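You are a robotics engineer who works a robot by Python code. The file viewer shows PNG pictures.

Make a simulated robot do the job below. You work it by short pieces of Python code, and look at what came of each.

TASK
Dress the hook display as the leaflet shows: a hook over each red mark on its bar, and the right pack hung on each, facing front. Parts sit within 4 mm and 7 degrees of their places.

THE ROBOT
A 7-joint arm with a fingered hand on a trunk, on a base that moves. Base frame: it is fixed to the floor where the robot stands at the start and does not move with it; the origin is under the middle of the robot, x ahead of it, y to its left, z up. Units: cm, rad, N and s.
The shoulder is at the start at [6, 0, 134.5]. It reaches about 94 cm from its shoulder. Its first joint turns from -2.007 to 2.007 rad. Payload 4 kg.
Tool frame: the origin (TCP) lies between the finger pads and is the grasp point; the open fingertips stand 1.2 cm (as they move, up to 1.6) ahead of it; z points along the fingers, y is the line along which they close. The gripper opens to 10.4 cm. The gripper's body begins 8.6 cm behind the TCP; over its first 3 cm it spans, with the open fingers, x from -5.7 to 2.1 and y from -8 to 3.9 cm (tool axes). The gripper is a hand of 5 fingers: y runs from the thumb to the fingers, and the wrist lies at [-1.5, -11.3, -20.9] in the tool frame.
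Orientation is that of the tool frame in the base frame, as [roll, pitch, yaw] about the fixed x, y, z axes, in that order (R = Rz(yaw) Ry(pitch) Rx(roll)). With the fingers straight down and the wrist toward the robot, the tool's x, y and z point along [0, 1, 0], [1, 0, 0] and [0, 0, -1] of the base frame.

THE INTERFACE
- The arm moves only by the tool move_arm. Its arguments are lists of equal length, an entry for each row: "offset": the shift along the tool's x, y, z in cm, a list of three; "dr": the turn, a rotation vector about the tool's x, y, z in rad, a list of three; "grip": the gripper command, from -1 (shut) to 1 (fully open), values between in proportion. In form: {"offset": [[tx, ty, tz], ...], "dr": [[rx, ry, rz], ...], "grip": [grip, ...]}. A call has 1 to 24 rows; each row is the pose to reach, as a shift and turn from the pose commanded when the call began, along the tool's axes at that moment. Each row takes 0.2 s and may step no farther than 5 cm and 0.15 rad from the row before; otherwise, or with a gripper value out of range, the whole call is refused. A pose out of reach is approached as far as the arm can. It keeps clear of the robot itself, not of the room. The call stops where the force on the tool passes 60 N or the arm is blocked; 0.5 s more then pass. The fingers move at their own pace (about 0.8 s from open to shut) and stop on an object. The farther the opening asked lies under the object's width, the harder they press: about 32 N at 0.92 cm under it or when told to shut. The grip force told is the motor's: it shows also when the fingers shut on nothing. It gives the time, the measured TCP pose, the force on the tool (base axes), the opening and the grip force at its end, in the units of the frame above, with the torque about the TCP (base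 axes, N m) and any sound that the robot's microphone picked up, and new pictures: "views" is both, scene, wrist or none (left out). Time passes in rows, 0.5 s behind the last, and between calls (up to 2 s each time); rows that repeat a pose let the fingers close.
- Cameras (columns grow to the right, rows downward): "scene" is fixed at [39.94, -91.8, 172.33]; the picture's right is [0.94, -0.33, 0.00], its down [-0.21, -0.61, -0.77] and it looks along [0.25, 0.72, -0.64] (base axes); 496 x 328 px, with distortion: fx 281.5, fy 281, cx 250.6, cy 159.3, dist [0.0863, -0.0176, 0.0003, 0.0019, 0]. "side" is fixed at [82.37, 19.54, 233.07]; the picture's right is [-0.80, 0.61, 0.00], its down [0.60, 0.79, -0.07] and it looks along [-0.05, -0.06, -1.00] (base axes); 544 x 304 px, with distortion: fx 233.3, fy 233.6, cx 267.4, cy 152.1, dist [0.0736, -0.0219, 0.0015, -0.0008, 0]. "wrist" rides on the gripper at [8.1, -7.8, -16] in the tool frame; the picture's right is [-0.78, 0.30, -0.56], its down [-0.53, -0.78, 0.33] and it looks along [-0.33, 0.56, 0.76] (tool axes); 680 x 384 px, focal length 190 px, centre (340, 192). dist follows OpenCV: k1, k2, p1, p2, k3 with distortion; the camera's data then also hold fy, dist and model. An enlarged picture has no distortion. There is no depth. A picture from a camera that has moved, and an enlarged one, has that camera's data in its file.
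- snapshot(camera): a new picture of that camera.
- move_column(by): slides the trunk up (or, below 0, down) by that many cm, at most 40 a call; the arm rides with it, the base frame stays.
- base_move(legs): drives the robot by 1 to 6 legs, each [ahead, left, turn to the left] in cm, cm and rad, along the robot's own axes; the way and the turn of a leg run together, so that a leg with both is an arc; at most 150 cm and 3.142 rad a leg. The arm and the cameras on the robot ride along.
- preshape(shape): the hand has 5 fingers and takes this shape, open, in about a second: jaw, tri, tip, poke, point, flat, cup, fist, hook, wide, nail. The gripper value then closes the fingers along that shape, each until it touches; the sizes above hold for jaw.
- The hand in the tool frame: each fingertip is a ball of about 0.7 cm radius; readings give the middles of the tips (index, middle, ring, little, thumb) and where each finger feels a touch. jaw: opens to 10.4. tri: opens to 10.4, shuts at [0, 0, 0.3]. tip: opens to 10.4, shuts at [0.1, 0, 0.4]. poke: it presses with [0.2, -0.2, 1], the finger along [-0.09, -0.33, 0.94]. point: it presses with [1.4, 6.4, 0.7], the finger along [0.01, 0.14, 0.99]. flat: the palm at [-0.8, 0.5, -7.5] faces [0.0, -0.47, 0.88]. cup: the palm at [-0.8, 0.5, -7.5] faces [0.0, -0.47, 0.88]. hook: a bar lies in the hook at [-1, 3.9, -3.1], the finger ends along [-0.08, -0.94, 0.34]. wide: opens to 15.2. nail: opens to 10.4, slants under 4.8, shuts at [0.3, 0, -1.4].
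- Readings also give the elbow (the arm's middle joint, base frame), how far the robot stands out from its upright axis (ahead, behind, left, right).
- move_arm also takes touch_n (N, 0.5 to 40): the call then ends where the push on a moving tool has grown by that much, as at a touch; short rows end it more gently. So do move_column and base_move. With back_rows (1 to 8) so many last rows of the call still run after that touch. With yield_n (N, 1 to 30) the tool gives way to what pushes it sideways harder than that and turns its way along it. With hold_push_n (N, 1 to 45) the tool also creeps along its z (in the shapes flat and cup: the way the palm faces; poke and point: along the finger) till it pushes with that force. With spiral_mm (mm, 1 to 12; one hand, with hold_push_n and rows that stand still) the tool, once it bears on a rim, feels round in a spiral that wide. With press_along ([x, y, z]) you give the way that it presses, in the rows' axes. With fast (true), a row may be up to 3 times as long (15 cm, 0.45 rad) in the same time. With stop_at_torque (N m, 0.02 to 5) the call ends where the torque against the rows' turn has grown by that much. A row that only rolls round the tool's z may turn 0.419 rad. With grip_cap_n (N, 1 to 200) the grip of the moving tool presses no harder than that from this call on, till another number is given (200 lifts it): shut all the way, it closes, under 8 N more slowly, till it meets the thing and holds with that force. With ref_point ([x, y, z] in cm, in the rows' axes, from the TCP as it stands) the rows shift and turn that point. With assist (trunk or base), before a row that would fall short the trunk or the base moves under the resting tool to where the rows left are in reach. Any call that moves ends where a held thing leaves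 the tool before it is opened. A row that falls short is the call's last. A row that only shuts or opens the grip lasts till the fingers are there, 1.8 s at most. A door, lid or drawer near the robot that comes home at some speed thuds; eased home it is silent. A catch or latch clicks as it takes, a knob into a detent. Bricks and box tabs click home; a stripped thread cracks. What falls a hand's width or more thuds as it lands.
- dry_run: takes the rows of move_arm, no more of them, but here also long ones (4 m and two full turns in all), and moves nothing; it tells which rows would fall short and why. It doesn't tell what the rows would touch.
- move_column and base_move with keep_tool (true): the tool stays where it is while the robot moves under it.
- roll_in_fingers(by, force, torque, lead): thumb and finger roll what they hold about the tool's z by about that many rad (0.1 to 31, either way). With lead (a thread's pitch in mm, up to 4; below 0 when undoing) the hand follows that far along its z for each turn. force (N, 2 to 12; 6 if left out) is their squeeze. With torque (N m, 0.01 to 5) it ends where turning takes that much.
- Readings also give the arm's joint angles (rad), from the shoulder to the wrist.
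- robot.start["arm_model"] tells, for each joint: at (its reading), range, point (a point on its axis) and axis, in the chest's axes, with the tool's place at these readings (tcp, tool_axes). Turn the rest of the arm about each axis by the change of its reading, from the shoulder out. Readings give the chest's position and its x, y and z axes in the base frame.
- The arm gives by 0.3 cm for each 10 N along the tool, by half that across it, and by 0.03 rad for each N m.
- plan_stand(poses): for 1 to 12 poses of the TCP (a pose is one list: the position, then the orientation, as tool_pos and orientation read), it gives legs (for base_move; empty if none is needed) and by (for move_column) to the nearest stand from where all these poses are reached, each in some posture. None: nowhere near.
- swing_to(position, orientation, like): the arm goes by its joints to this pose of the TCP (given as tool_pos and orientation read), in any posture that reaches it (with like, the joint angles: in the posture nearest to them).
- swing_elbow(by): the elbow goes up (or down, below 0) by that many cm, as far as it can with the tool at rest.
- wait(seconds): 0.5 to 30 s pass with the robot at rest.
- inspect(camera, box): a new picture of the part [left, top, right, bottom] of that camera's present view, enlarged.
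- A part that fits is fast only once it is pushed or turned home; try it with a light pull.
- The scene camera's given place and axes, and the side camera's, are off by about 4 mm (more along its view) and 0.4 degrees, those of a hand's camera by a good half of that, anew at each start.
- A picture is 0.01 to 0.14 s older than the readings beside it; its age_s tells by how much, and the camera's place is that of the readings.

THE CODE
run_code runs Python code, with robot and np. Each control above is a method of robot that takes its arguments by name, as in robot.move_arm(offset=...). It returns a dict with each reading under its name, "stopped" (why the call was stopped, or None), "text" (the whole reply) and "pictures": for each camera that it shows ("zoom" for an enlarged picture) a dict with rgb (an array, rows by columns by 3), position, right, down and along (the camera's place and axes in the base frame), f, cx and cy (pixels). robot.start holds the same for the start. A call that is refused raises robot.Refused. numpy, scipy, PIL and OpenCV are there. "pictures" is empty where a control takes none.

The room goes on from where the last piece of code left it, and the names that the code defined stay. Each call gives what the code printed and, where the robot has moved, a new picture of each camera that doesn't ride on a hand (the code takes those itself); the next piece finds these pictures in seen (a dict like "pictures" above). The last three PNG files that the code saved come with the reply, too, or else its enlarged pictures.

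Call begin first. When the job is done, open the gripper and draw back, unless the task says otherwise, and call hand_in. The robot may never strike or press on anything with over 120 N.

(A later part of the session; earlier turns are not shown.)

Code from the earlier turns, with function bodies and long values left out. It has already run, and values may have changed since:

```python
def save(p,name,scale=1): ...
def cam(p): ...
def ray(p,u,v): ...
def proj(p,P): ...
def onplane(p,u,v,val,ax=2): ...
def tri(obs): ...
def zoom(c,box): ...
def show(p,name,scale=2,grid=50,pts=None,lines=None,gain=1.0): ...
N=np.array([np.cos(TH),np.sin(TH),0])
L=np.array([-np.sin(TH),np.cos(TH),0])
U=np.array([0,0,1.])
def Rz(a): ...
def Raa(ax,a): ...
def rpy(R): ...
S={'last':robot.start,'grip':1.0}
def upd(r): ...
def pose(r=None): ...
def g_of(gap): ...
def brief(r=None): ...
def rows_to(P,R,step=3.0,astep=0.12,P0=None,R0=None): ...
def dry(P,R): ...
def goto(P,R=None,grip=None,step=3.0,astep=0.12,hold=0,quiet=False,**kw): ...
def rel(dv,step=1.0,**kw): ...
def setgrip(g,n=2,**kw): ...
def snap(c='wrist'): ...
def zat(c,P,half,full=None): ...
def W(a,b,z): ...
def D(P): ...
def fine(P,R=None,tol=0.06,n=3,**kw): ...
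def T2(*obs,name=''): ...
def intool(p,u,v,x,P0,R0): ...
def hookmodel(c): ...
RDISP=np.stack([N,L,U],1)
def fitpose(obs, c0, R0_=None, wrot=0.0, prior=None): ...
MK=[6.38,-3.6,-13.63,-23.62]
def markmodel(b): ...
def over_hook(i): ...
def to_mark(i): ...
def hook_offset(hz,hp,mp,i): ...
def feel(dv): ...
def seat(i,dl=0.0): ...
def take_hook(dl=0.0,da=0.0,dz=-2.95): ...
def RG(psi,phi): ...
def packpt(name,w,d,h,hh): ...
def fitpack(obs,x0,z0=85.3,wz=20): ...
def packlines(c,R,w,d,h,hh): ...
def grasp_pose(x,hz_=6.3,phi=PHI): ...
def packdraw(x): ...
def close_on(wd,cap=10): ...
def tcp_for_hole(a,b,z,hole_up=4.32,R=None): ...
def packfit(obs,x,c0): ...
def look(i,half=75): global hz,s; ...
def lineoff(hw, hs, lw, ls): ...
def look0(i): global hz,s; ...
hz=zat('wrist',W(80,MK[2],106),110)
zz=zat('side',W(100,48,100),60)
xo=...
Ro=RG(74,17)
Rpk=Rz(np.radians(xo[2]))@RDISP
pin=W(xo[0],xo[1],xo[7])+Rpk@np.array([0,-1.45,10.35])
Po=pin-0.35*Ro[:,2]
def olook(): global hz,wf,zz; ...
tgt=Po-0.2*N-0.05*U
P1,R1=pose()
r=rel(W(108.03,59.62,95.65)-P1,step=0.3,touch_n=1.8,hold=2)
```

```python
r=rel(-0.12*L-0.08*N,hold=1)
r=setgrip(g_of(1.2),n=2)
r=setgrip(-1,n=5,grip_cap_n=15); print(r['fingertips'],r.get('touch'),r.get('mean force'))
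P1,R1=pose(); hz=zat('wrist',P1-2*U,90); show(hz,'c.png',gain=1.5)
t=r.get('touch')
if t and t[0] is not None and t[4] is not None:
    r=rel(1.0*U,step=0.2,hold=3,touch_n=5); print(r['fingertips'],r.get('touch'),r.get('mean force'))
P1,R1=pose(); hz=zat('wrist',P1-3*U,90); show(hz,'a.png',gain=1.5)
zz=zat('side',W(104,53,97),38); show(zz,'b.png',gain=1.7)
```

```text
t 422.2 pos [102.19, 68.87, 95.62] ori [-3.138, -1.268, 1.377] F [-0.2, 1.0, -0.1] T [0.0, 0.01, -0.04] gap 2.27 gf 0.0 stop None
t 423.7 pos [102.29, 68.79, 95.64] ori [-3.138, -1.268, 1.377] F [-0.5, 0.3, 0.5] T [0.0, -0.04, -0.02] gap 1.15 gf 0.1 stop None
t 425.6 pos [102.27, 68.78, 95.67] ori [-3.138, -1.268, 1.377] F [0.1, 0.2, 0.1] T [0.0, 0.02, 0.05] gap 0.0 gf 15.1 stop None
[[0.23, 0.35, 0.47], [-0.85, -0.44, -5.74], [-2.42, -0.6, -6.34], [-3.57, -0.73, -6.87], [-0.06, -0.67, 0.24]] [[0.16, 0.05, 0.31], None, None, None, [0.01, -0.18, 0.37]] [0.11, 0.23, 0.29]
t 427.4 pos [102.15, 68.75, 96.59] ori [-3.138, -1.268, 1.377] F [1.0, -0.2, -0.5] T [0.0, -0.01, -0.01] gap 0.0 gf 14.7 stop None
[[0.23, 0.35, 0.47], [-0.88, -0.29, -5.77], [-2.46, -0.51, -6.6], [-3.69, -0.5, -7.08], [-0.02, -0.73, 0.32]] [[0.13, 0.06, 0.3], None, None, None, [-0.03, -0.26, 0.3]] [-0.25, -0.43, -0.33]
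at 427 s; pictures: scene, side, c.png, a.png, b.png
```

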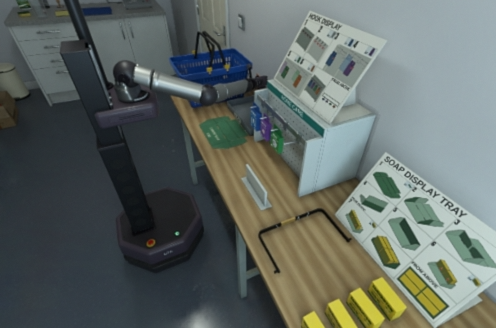

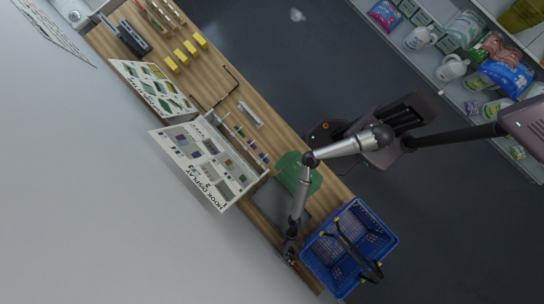

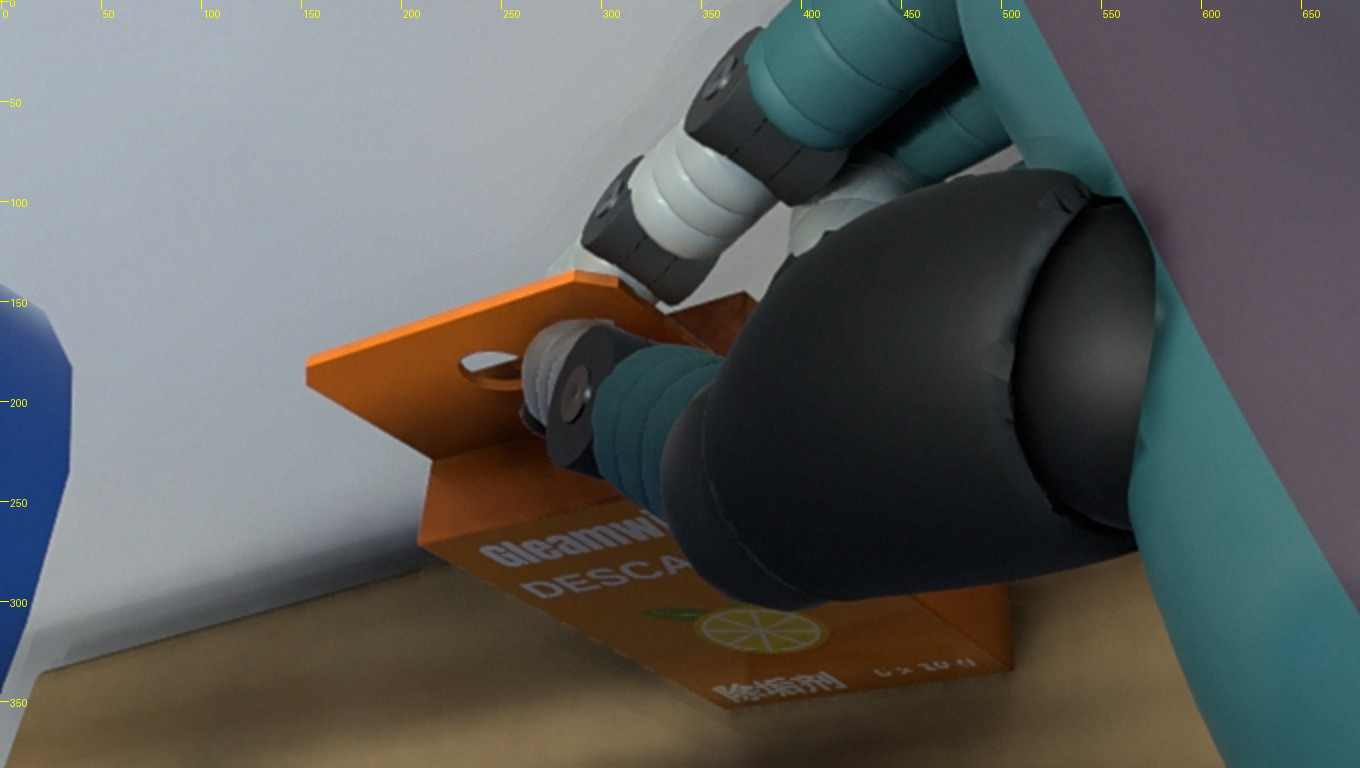

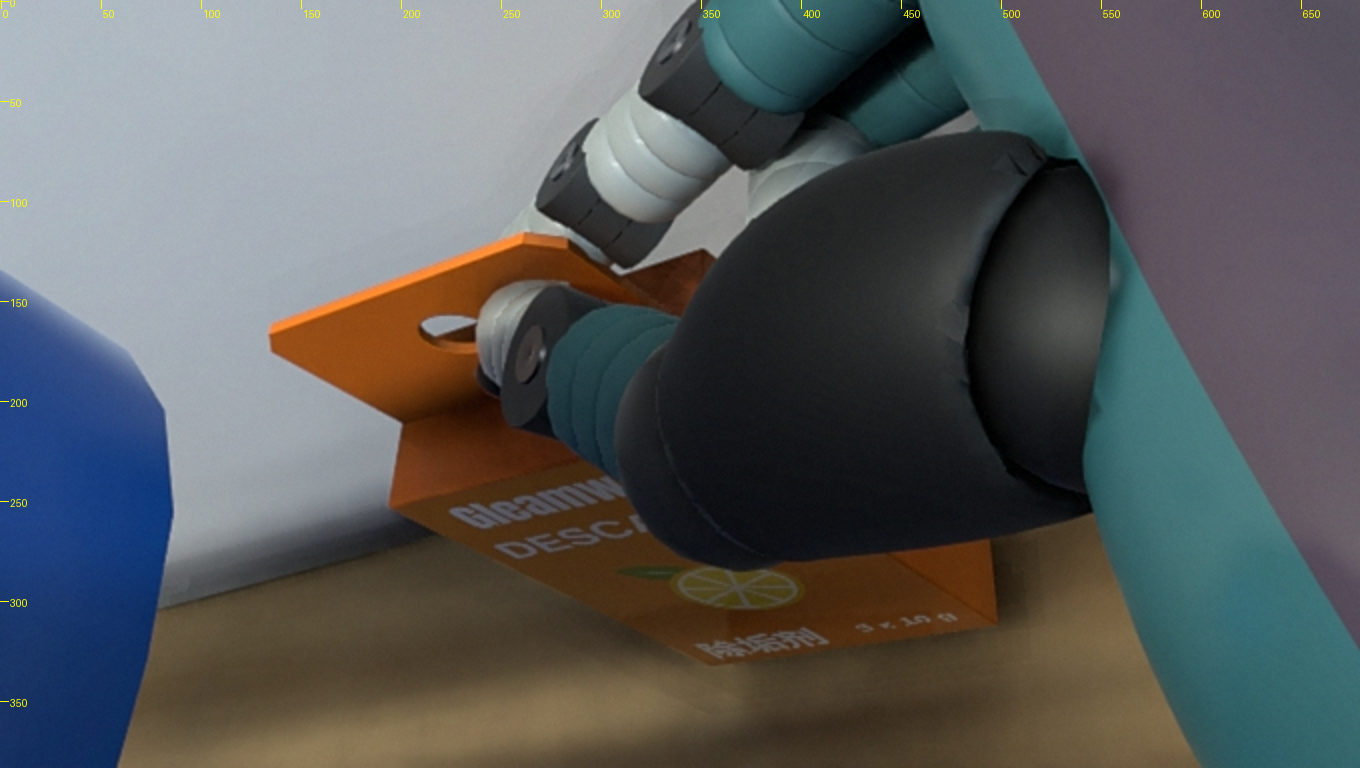

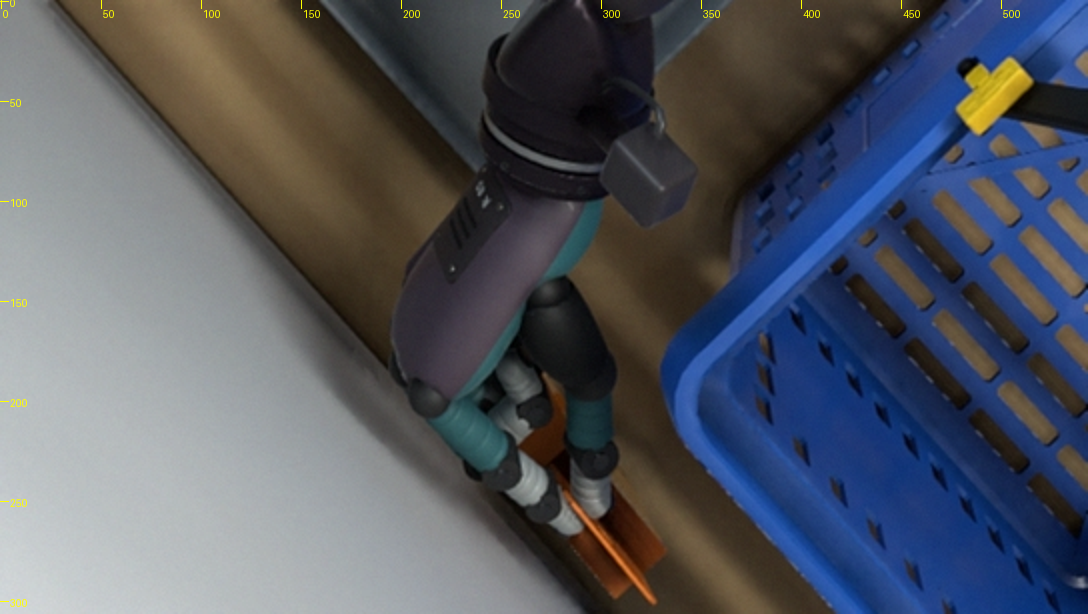

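```python
c,R=packfit([(hz,'FLT',388,506),(hz,'FLB',712,666),(hz,'FRB',998,624),(hz,'BRT',705,249),(hz,'hole',452,333)],xo,W(108.5,61,86.3))
for n in ('FLB','FRB','BLB','BRB'): print(n,D(c+R@packpt(n,*xo[3:7])))
print(D(P1))
```

```text
c [108.431  60.559  86.268] rot deg [-2.934 -4.564 -3.752] hole [107.626  61.115  96.567] res [-0.4  1.2 -0.  -0.9  0.2  0.6 -1.   0.2  1.2 -1.1]
FLB [107.266  63.459  86.02 ]
FRB [106.885  57.831  86.294]
BLB [109.976  63.287  86.242]
BRB [109.596  57.658  86.515]
[107.899  59.322  96.59 ]
at 427 s; pictures: none, as the robot has not moved
```

```python
r=rel(-9*L-1.0*N+0.3*U,step=0.5,touch_n=4); print(r.get('touch'))
if not r['stopped']:
    r=upd(robot.move_column(by=13)); brief(); print(r.get('touch'))
    r=goto(W(88,42,110),pose()[1],step=1.5); print(r['joint angles'],D(r['elbow']),r.get('touch'))
P1,R1=pose(); hz=zat('wrist',P1-3*U,90); show(hz,'a.png',gain=1.5)
```

```text
t 431.8 pos [102.14, 59.9, 96.99] ori [-3.138, -1.268, 1.377] F [0.9, -0.4, -0.4] T [-0.02, 0.0, -0.02] gap 0.0 gf 14.7 stop None
[[0.06, 0.02, 0.24], None, None, None, [0.11, -0.19, 0.35]]
t 433.9 pos [102.08, 59.88, 109.98] ori [-3.138, -1.268, 1.377] F [-0.7, 0.5, -1.8] T [-0.04, 0.04, 0.03] gap 0.0 gf 14.7 stop None
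[[0.06, -0.06, 0.25], None, None, None, [0.14, -0.18, 0.29]]
t 437.9 pos [83.95, 49.74, 110.07] ori [-3.127, -1.27, 1.375] F [-0.4, -1.0, -0.2] T [0.0, 0.01, -0.02] gap 0.0 gf 14.9 stop None
[1.218, 1.857, 1.257, 1.749, 0.017, 0.01, -0.55] [ 43.818   5.486 123.24 ] [[0.04, -0.02, 0.32], None, None, None, [0.06, -0.22, 0.35]]
at 438 s; pictures: scene, side, a.png
```

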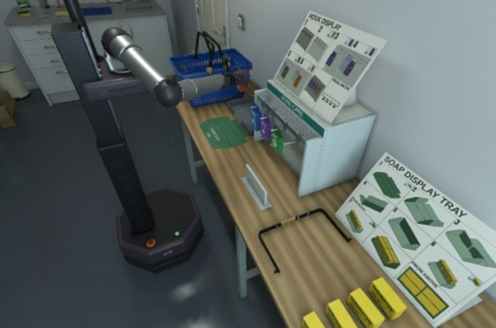

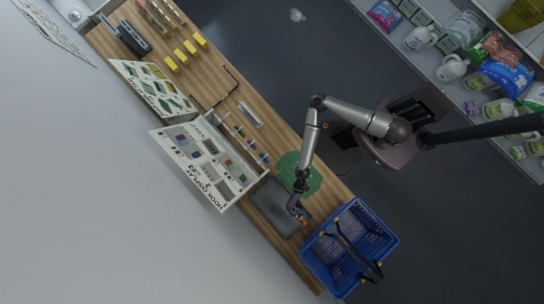

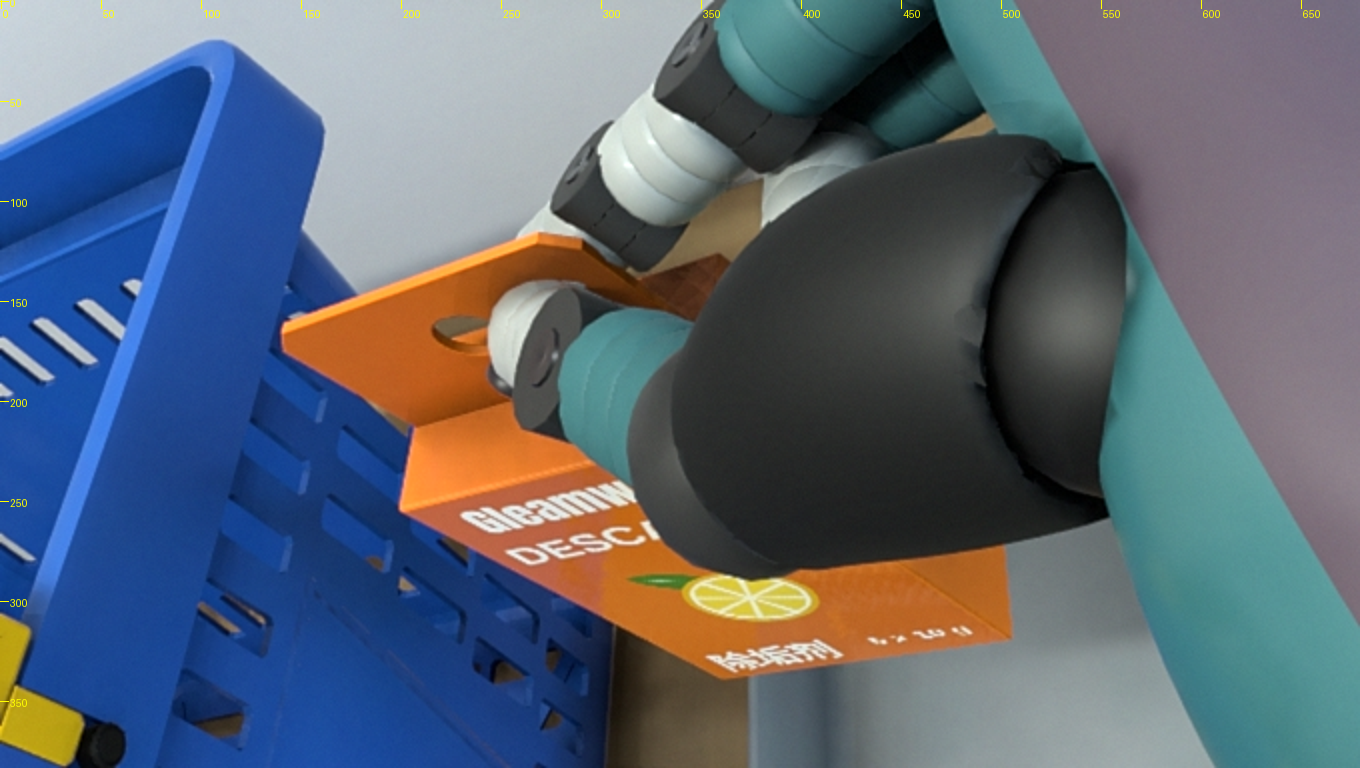

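```python
r=upd(robot.base_move(legs=[[-23,0,0],[0,-38,0]])); brief(); print(D(pose()[0]),r['robot x, y, heading'],r.get('touch'))
r=goto(W(62.5,3,99),pose()[1],step=1.5); print(r['joint angles'],D(r['elbow']),r.get('touch'))
P1,R1=pose(); hz=zat('wrist',P1-3*U,90); show(hz,'a.png',gain=1.2)
s=zat('scene',P1-5*U,30); show(s,'b.png',gain=1.3)
```

```text
t 441.4 pos [63.94, 8.66, 109.95] ori [-3.131, -1.27, 1.354] F [-0.5, -0.2, -0.2] T [-0.01, 0.0, 0.03] gap 0.0 gf 15.3 stop None
[ 64.459   2.897 109.95 ] [2.77, -0.19, 0.07] [[0.09, -0.04, 0.3], None, None, None, [0.02, -0.21, 0.24]]
t 444.9 pos [61.83, 8.77, 98.9] ori [-3.131, -1.27, 1.354] F [0.1, -0.3, -0.2] T [-0.02, 0.01, 0.02] gap 0.0 gf 15.6 stop None
[1.182, 1.958, 1.037, 1.59, 1.119, 0.243, -1.754] [ 20.079 -30.712 119.83 ] [[0.12, -0.02, 0.31], None, None, None, [-0.02, -0.18, 0.37]]
at 445 s; pictures: scene, side, a.png, b.png
```

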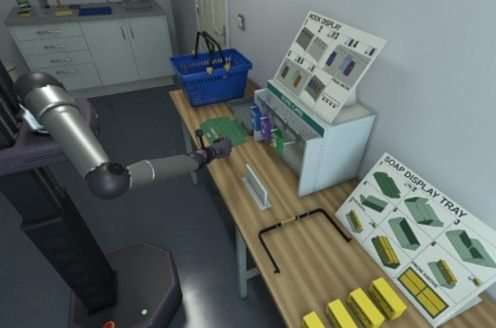

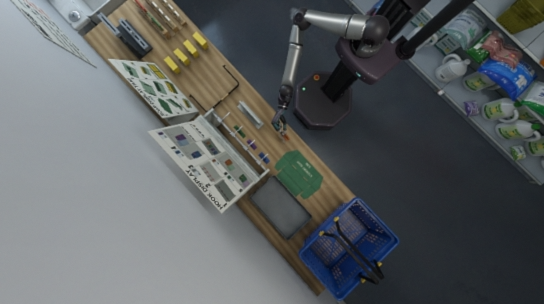

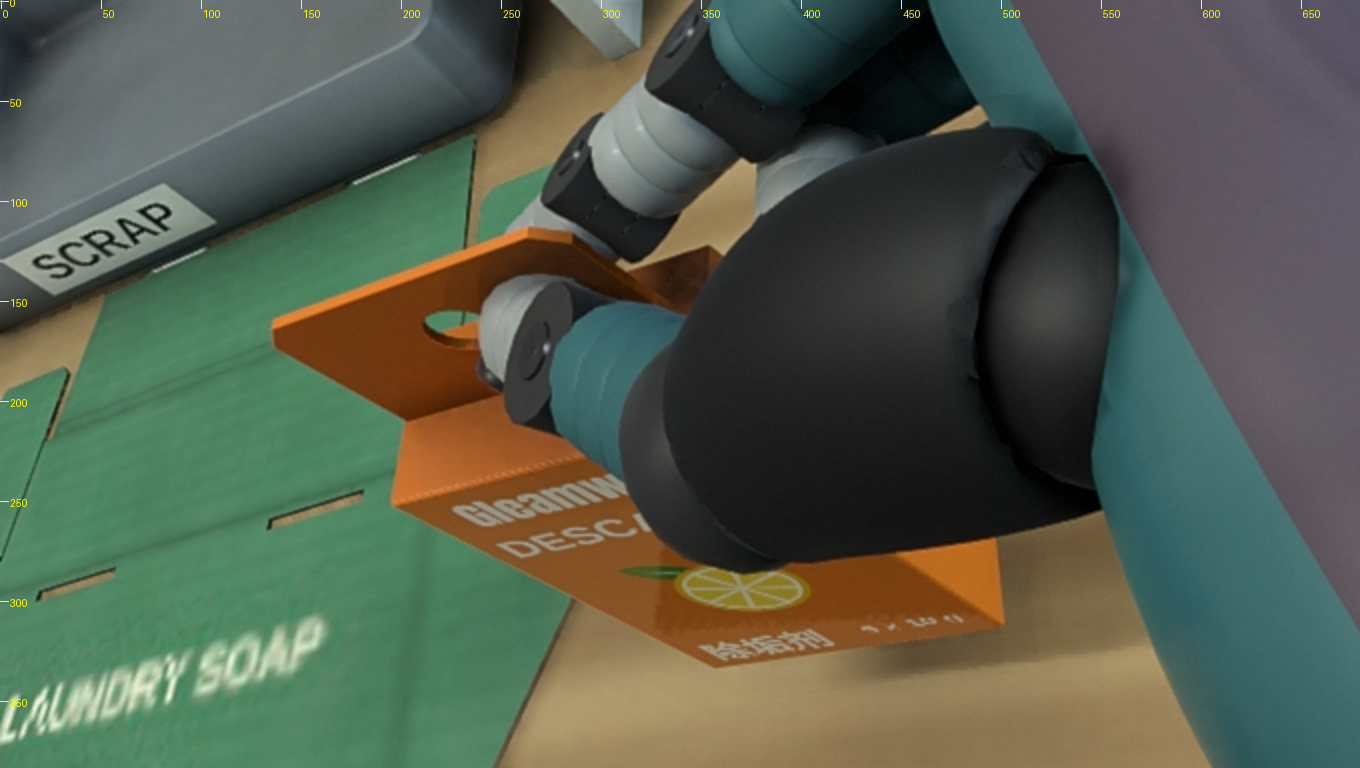

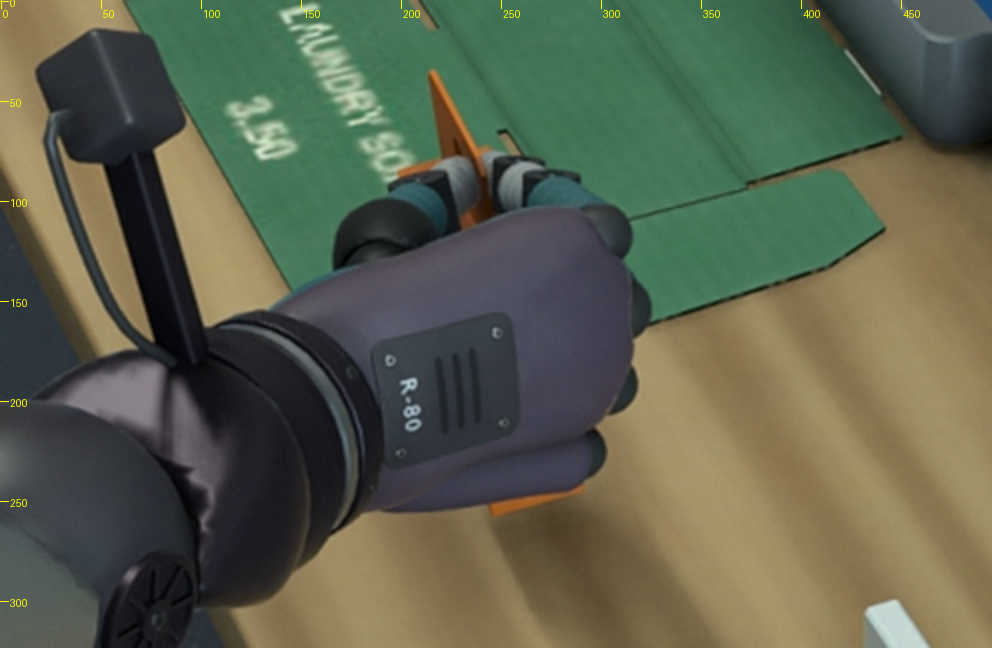

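```python
c,R=packfit([(hz,'FLT',391,504),(hz,'FLB',714,668),(hz,'FRB',1004,626),(hz,'BRT',710,245),(hz,'hole',456,329)],xo,P1-10.3*U)
up=R[:,2]; ax=np.cross(up,U); ang=np.arcsin(np.linalg.norm(ax)); dR=Raa(ax,ang); print(np.degrees(ang))
r=goto(P1-1.2*U,dR@R1,astep=0.03,step=0.5)
P1,R1=pose(); hz=zat('wrist',P1-3*U,90); show(hz,'a.png',gain=1.2)
```

```text
c [62.89   4.336 88.623] rot deg [-2.596 -4.07  -4.552] hole [62.175  4.833 98.932] res [-0.8  1.2  0.5 -0.8 -0.1  0.4 -0.7  0.3  1.2 -1.2]
4.825950762736517
t 446.0 pos [61.86, 8.61, 97.86] ori [-2.857, -1.285, 1.091] F [-0.6, 0.1, -1.6] T [-0.04, -0.02, 0.0] gap 0.0 gf 14.5 stop None
at 446 s; pictures: scene, side, a.png
```

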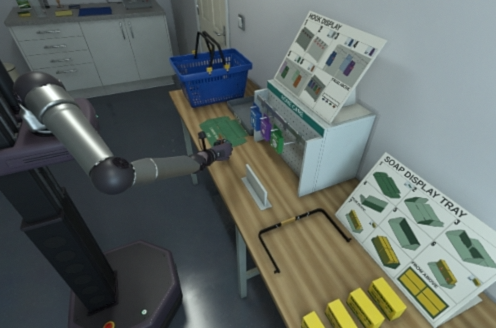

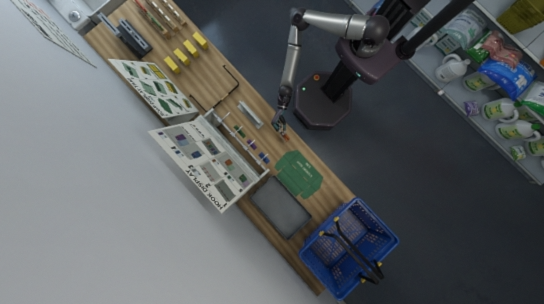

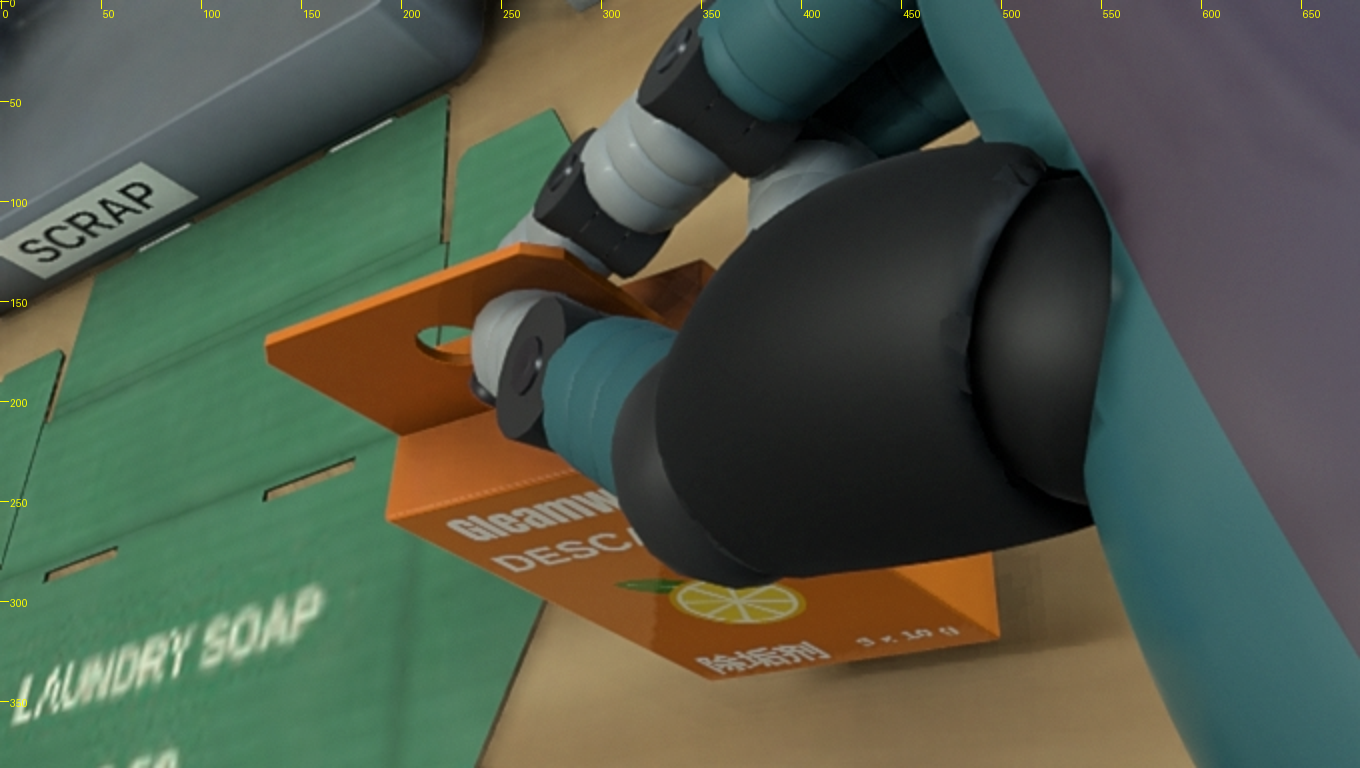

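```python
c,R=packfit([(hz,'FLT',386,519),(hz,'FLB',710,681),(hz,'FRB',1000,638),(hz,'BRT',703,260),(hz,'hole',449,345)],xo,P1-10.3*U)
r=rel(-(c[2]-85.2-0.6)*U,step=0.3,touch_n=2)
for k in range(9):
    r=rel(-0.14*U,hold=3,quiet=True); print(D(pose()[0]),r.get('mean force'))
    if r['mean force'][2]>0.7: break
P1,R1=pose(); hz=zat('wrist',P1-3*U,90); show(hz,'a.png',gain=1.2)
```

```text
c [62.198  4.578 87.676] rot deg [-0.437 -0.432 -4.724] hole [62.123  4.66  98.021] res [-0.9  1.4  0.7 -0.9 -0.3  0.6 -0.7  0.2  1.3 -1.3]
t 447.9 pos [61.9, 8.74, 96.01] ori [-2.857, -1.285, 1.091] F [0.6, 0.6, -1.2] T [0.04, 0.01, -0.01] gap 0.0 gf 15.2 stop None
[62.43   3.109 95.87 ] [0.07, -0.28, -0.77]
[62.321  3.24  95.69 ] [0.01, 0.27, -0.9]
[62.294  3.162 95.7  ] [-0.22, -0.17, -0.56]
[62.333  3.038 95.52 ] [0.27, -0.25, 0.12]
[62.417  3.08  95.38 ] [-0.47, -0.68, 3.39]
at 452 s; pictures: scene, side, a.png
```

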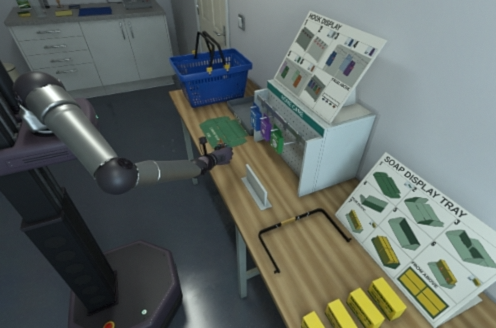

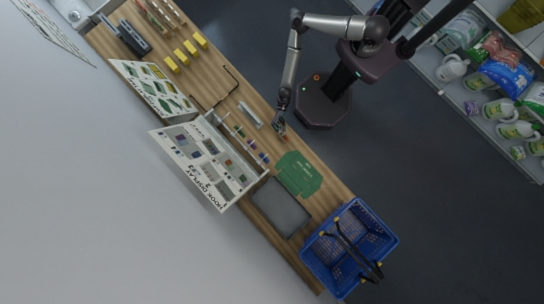

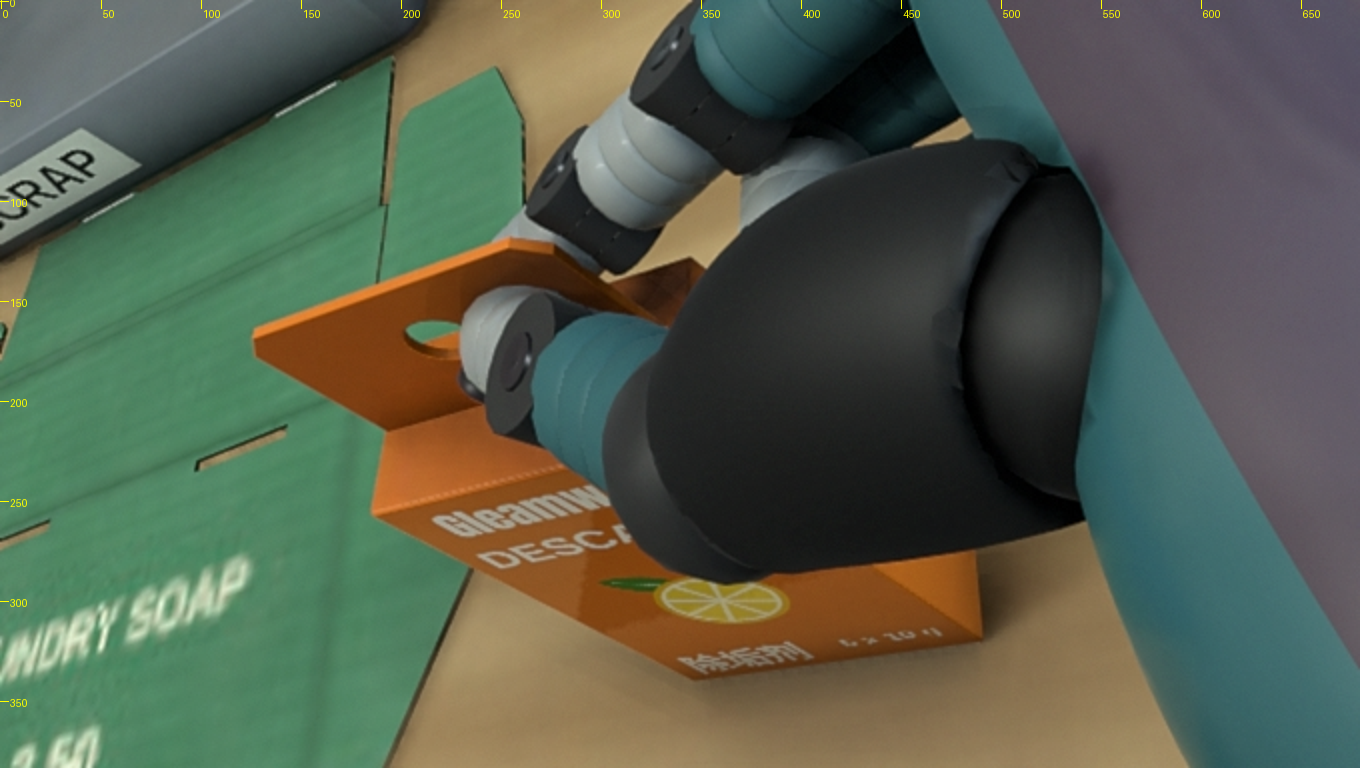

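```python
r=rel(0.08*U,hold=2)
r=setgrip(g_of(2.2),n=4)
r=rel(-3*L-0.3*N+1.0*U,step=0.5)
r=rel(10*U-2*N,step=2)
r=goto(W(54,-2,110),RG(35,35),astep=0.1); print(r['joint angles'],D(r['elbow']))
r=upd(robot.preshape(shape='tri')); S['grip']=1.0
r=upd(robot.base_move(legs=[[0,8,0.02]],keep_tool=True)); print(r['robot x, y, heading'])
print(dry(W(52,2,101),RG(-5,38)))
r=goto(W(52,2,101),RG(-5,38),astep=0.1); print(r['joint angles'],D(r['elbow']))
o5=zat('wrist',W(62.2,4.6,90.5),75); show(o5,'a.png',gain=1.2)
os_=zat('scene',W(62.2,4.6,90.5),25); show(os_,'b.png',gain=1.3)
```

```text
t 453.1 pos [61.88, 8.67, 95.41] ori [-2.848, -1.284, 1.085] F [0.1, -0.4, 2.4] T [-0.04, 0.0, -0.02] gap 0.0 gf 14.8 stop None
t 454.9 pos [61.74, 8.61, 95.36] ori [-2.848, -1.284, 1.085] F [0.0, 0.6, 1.3] T [0.03, -0.01, -0.02] gap 2.25 gf 0.1 stop None
t 456.9 pos [61.73, 5.7, 96.47] ori [-2.848, -1.284, 1.085] F [0.1, 0.5, -0.1] T [0.04, 0.03, 0.01] gap 2.24 gf 0.0 stop None
t 458.7 pos [59.88, 5.46, 106.34] ori [-2.861, -1.282, 1.096] F [-0.1, 0.4, 0.2] T [-0.04, 0.01, 0.01] gap 2.24 gf 0.0 stop None
t 461.9 pos [54.01, 3.08, 110.09] ori [-3.124, -0.96, 0.684] F [0.3, -0.1, 0.7] T [0.0, 0.04, 0.01] gap 2.24 gf 0.1 stop None
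[1.375, 1.967, 1.213, 2.337, 0.005, -1.204, -0.637] [ 14.073 -32.19  119.65 ]
[1.72, 8.11, 0.089]
every row is in reach
fingertips at the last pose, as now bent (base frame): [[52.3, 0.8, 101.6], [51.3, 0.8, 100.1], [45.6, 7.4, 102.6], [44.4, 7.5, 102.1], [51.7, 12.6, 101.0]]
t 469.6 pos [51.61, 6.76, 101.14] ori [-3.14, -0.91, 0.002] F [0.2, 0.4, -0.1] T [0.01, -0.02, 0.0] gap 9.6 gf 0.1 stop None
[0.344, 1.314, 0.55, 2.112, 0.784, -1.587, 0.888] [ 39.941  -3.904 142.38 ]
at 471 s; pictures: scene, side, a.png, b.png
```

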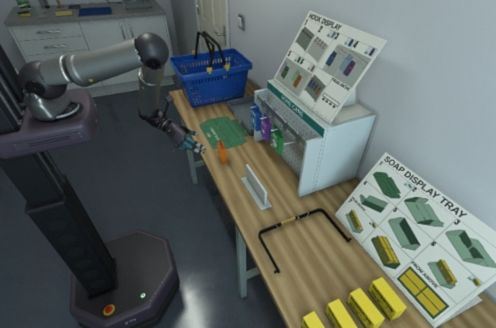

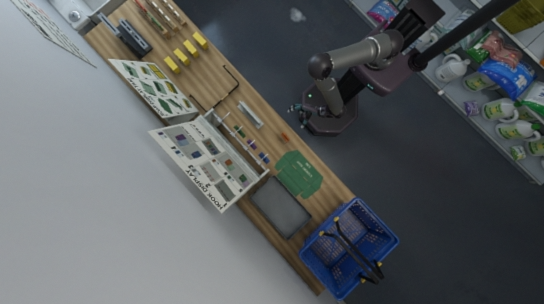

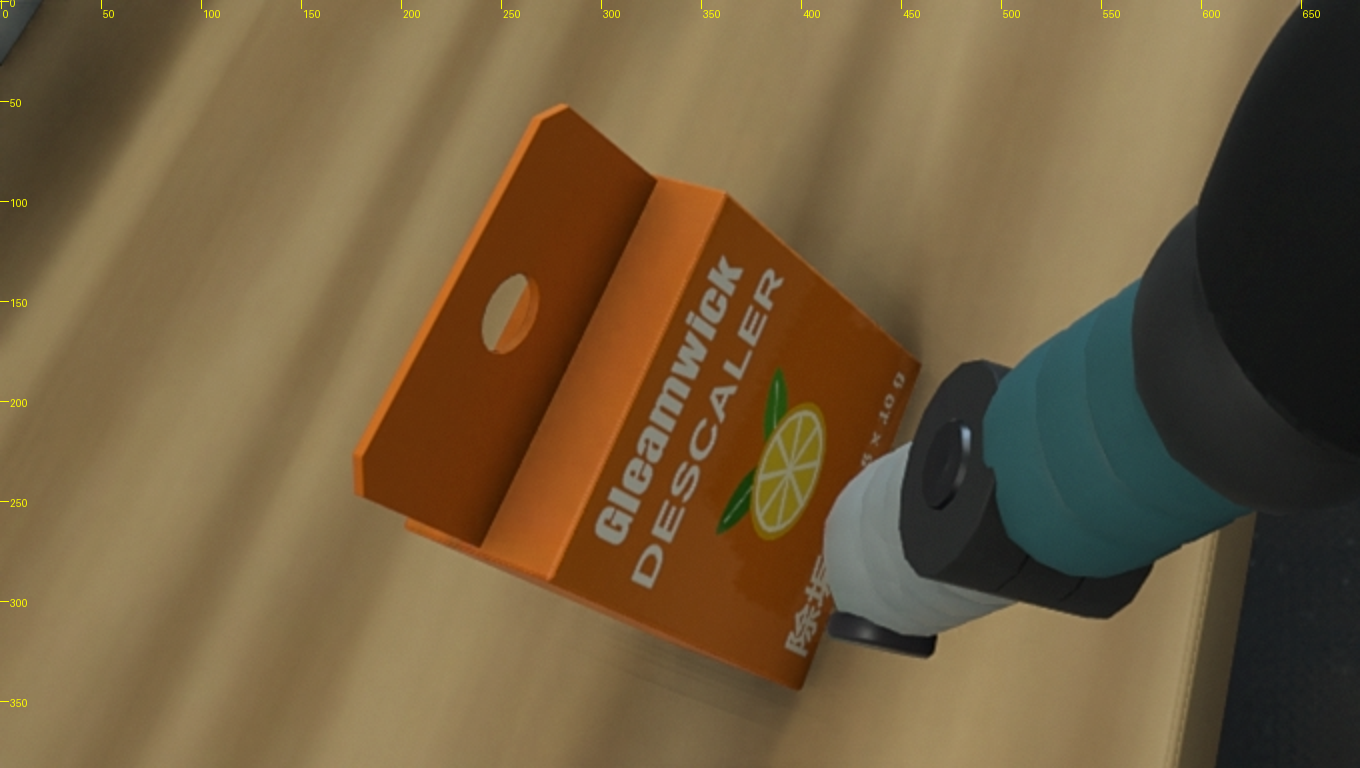

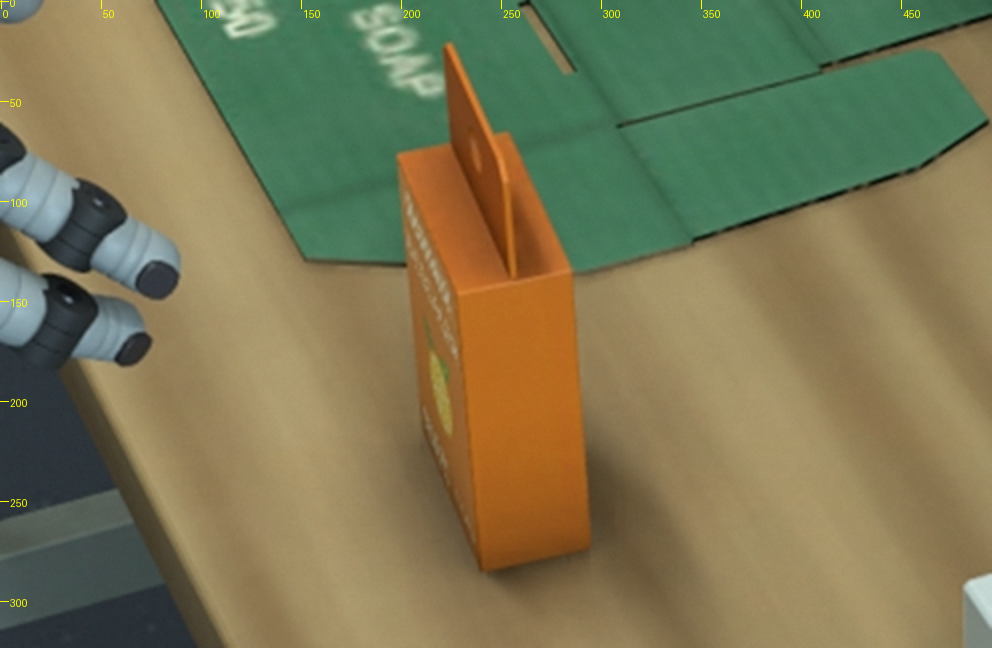

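```python
xo2=fitpack([(o5,'FLT',552,580),(o5,'FRT',725,192),(o5,'FRB',921,362),(o5,'FLB',800,690),(o5,'BLT',404,526),(o5,'hole',509,313),
  (os_,'FLT',397,155,.3),(os_,'FRT',459,296,.3),(os_,'BRT',572,271,.3),(os_,'BRB',592,548,.3),(os_,'FRB',482,572,.3),(os_,'BLT',510,132,.3)],[62.2,4.6,-4,5.65,2.7,8.5,10.3],z0=85.2)
PHI=35
Pg,Rg=grasp_pose(xo2,xo2[5]-2.3,PHI)
print(dry(Pg,Rg))
r=fine(Pg-4*Rg[:,2],Rg,n=1,grip=g_of(9)); print(r['joint angles'])
r=fine(Pg,Rg,n=1,touch_n=2.5,step=0.8); print(r['joint angles'],r['fingertips'])
w=snap(); hz=zat('wrist',Pg+0.5*U,120,w); show(hz,'a.png',lines=packdraw(xo2),pts=[pose()[0]+pose()[1]@np.array(f) for f in r['fingertips']])
```

```text
a,b,psi,w,d,h,hole,z [62.232  5.108 -4.948  5.74   2.769  8.375 10.155 85.166] res [-0.1 -0.5  1.2 -0.3 -0.8  0.8 -0.3  0.6  0.3  0.3  0.4 -0.7  0.5 -0.8  0.4 -1.   0.7 -0.9  0.6 -1.5  0.5 -1.3  0.4 -0.8 -0.7]
every row is in reach
fingertips at the last pose, as now bent (base frame): [[61.9, 4.7, 91.9], [61.0, 4.7, 90.4], [55.1, 11.3, 92.5], [54.0, 11.4, 92.0], [61.3, 16.5, 91.2]]
at D [58.522  5.318 93.82 ] err [-0.16  -0.097  0.084] rot err [-0.001 -0.001 -0.002] F [0.3, -0.3, 0.3] gap 9.17 stop None
[0.211, 1.529, 0.52, 1.751, 0.759, -1.534, 0.85]
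at D [62.185  5.3   91.61 ] err [0.238 0.168 0.168] rot err [0.001 0.002 0.003] F [0.7, 0.2, -0.2] gap 9.17 stop None
[0.192, 1.58, 0.511, 1.6, 0.752, -1.454, 0.794] [[0.95, 5.19, 0.36], [-0.95, 5.19, 0.31], [-2.47, -0.78, -5.6], [-3.65, -0.81, -6.18], [-0.06, -5.25, 0.4]]
at 478 s; pictures: scene, side, a.png
```

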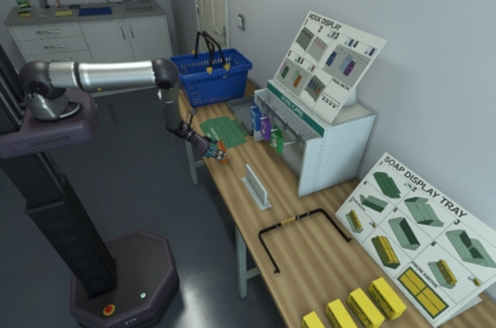

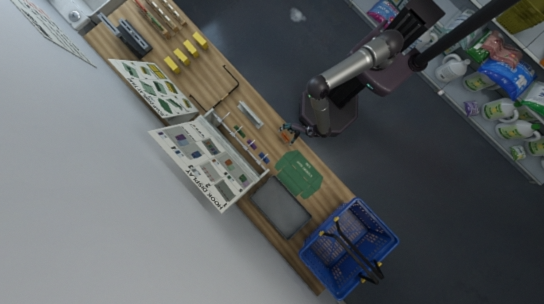

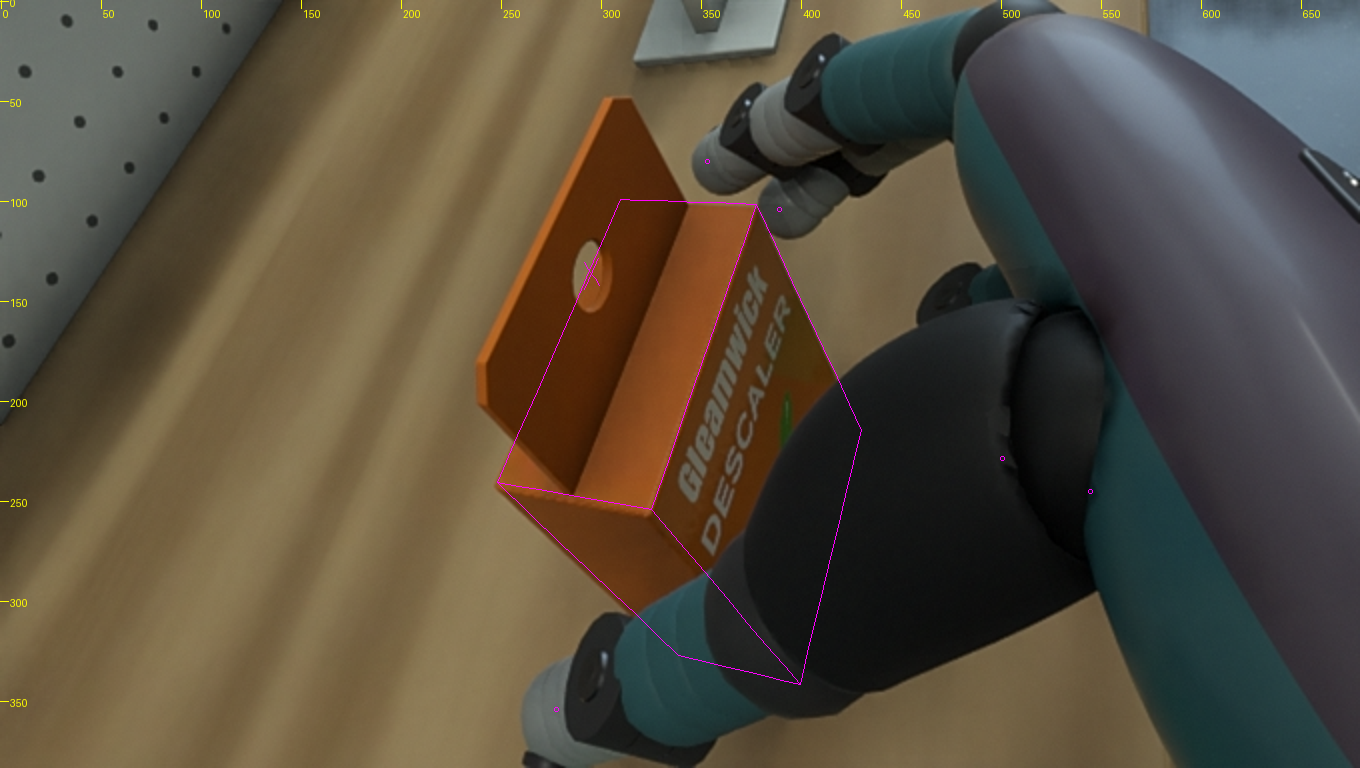

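```python
r=rel(-0.12*L-0.18*N-0.1*U,hold=1)
r=close_on(5.75)
t=r.get('touch')
if t and t[4] is not None and t[0] is not None and t[1] is not None:
    r=rel(3*U,step=0.6,hold=3); print(r['fingertips'],r.get('touch'),r.get('mean force'))
    R0g=RG(0,PHI); HU=xo2[6]-(xo2[5]-2.25)
    r=goto(W(55,4,106),R0g)
    r=upd(robot.base_move(legs=[[12,-16,0]])); brief(); print(D(pose()[0]),r['robot x, y, heading'],r['touch'])
    print(dry(tcp_for_hole(80.4,MK[3],109.0,HU),R0g))
    r=goto(W(67,MK[3],106),R0g,astep=0.1)
    r=fine(tcp_for_hole(74.5,MK[3],109.4,HU),R0g,n=1); print(r['joint angles'],r['elbow'],r['touch'])
    look0(3)
```

```text
t 478.4 pos [61.42, 10.8, 91.58] ori [-3.133, -0.962, -0.004] F [-0.5, 0.5, 0.0] T [0.0, -0.01, 0.0] gap 9.17 gf 0.1 stop None
t 479.8 pos [61.3, 10.69, 91.56] ori [-3.133, -0.962, -0.004] F [0.1, 0.2, 0.1] T [0.01, 0.0, 0.05] gap 6.57 gf 0.1 stop None
t 481.5 pos [61.3, 10.68, 91.56] ori [-3.133, -0.962, -0.004] F [0.0, -0.1, 0.0] T [-0.03, 0.01, -0.01] gap 5.24 gf 10.2 stop None
[[0.73, 3.42, 0.43], [-0.86, 3.44, 0.44], [-2.57, -0.58, -6.35], [-3.59, -0.75, -6.89], [-0.01, -3.35, 0.35]] [[0.76, 2.9, 0.39], [-0.91, 2.84, 0.34], None, None, [0.02, -2.77, 0.34]] [0.08, -0.14, 0.13]
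t 483.2 pos [61.31, 10.77, 94.39] ori [-3.133, -0.962, -0.004] F [-0.2, -0.3, -0.6] T [-0.01, -0.02, 0.0] gap 5.24 gf 10.0 stop None
[[0.73, 3.42, 0.43], [-0.86, 3.44, 0.44], [-2.52, -0.57, -6.56], [-3.75, -0.62, -6.97], [-0.01, -3.35, 0.35]] [[0.71, 2.88, 0.44], [-0.91, 2.88, 0.46], None, None, [0.02, -2.75, 0.31]] [0.09, 0.16, -0.71]
t 484.8 pos [54.33, 9.03, 106.08] ori [3.141, -0.967, 0.089] F [0.7, -0.3, -1.2] T [0.02, 0.04, 0.02] gap 5.24 gf 10.3 stop None
t 486.9 pos [67.52, -6.08, 106.08] ori [3.14, -0.968, 0.085] F [-0.1, -0.7, 0.1] T [-0.01, -0.01, -0.01] gap 5.24 gf 10.5 stop None
[ 66.704 -12.105 106.08 ] [15.18, -6.88, 0.083] [[0.74, 2.91, 0.34], [-0.83, 2.86, 0.36], None, None, [0.01, -2.91, 0.33]]
every row is in reach
fingertips at the last pose, as now bent (base frame): [[83.0, -19.5, 105.6], [82.1, -19.6, 104.2], [75.1, -16.3, 106.9], [74.1, -16.3, 106.1], [81.9, -12.7, 105.0]]
t 488.9 pos [69.0, -17.2, 106.1] ori [-3.134, -0.958, 0.079] F [-0.3, -0.4, -1.1] T [-0.03, 0.01, 0.03] gap 5.24 gf 10.2 stop None
at D [ 74.091 -23.633 105.45 ] err [-0.123 -0.013 -0.121] rot err [ 0.001 -0.002 -0.004] F [-0.5, 0.1, -1.0] gap 5.24 stop None
[0.518, 1.126, 0.443, 1.939, 0.583, -1.187, 0.726] [49.71, -19.54, 148.49] [[0.83, 2.9, 0.35], [-0.92, 2.92, 0.37], None, None, [-0.01, -2.79, 0.29]]
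at 491 s; pictures: scene, side, a.png, b.png
```

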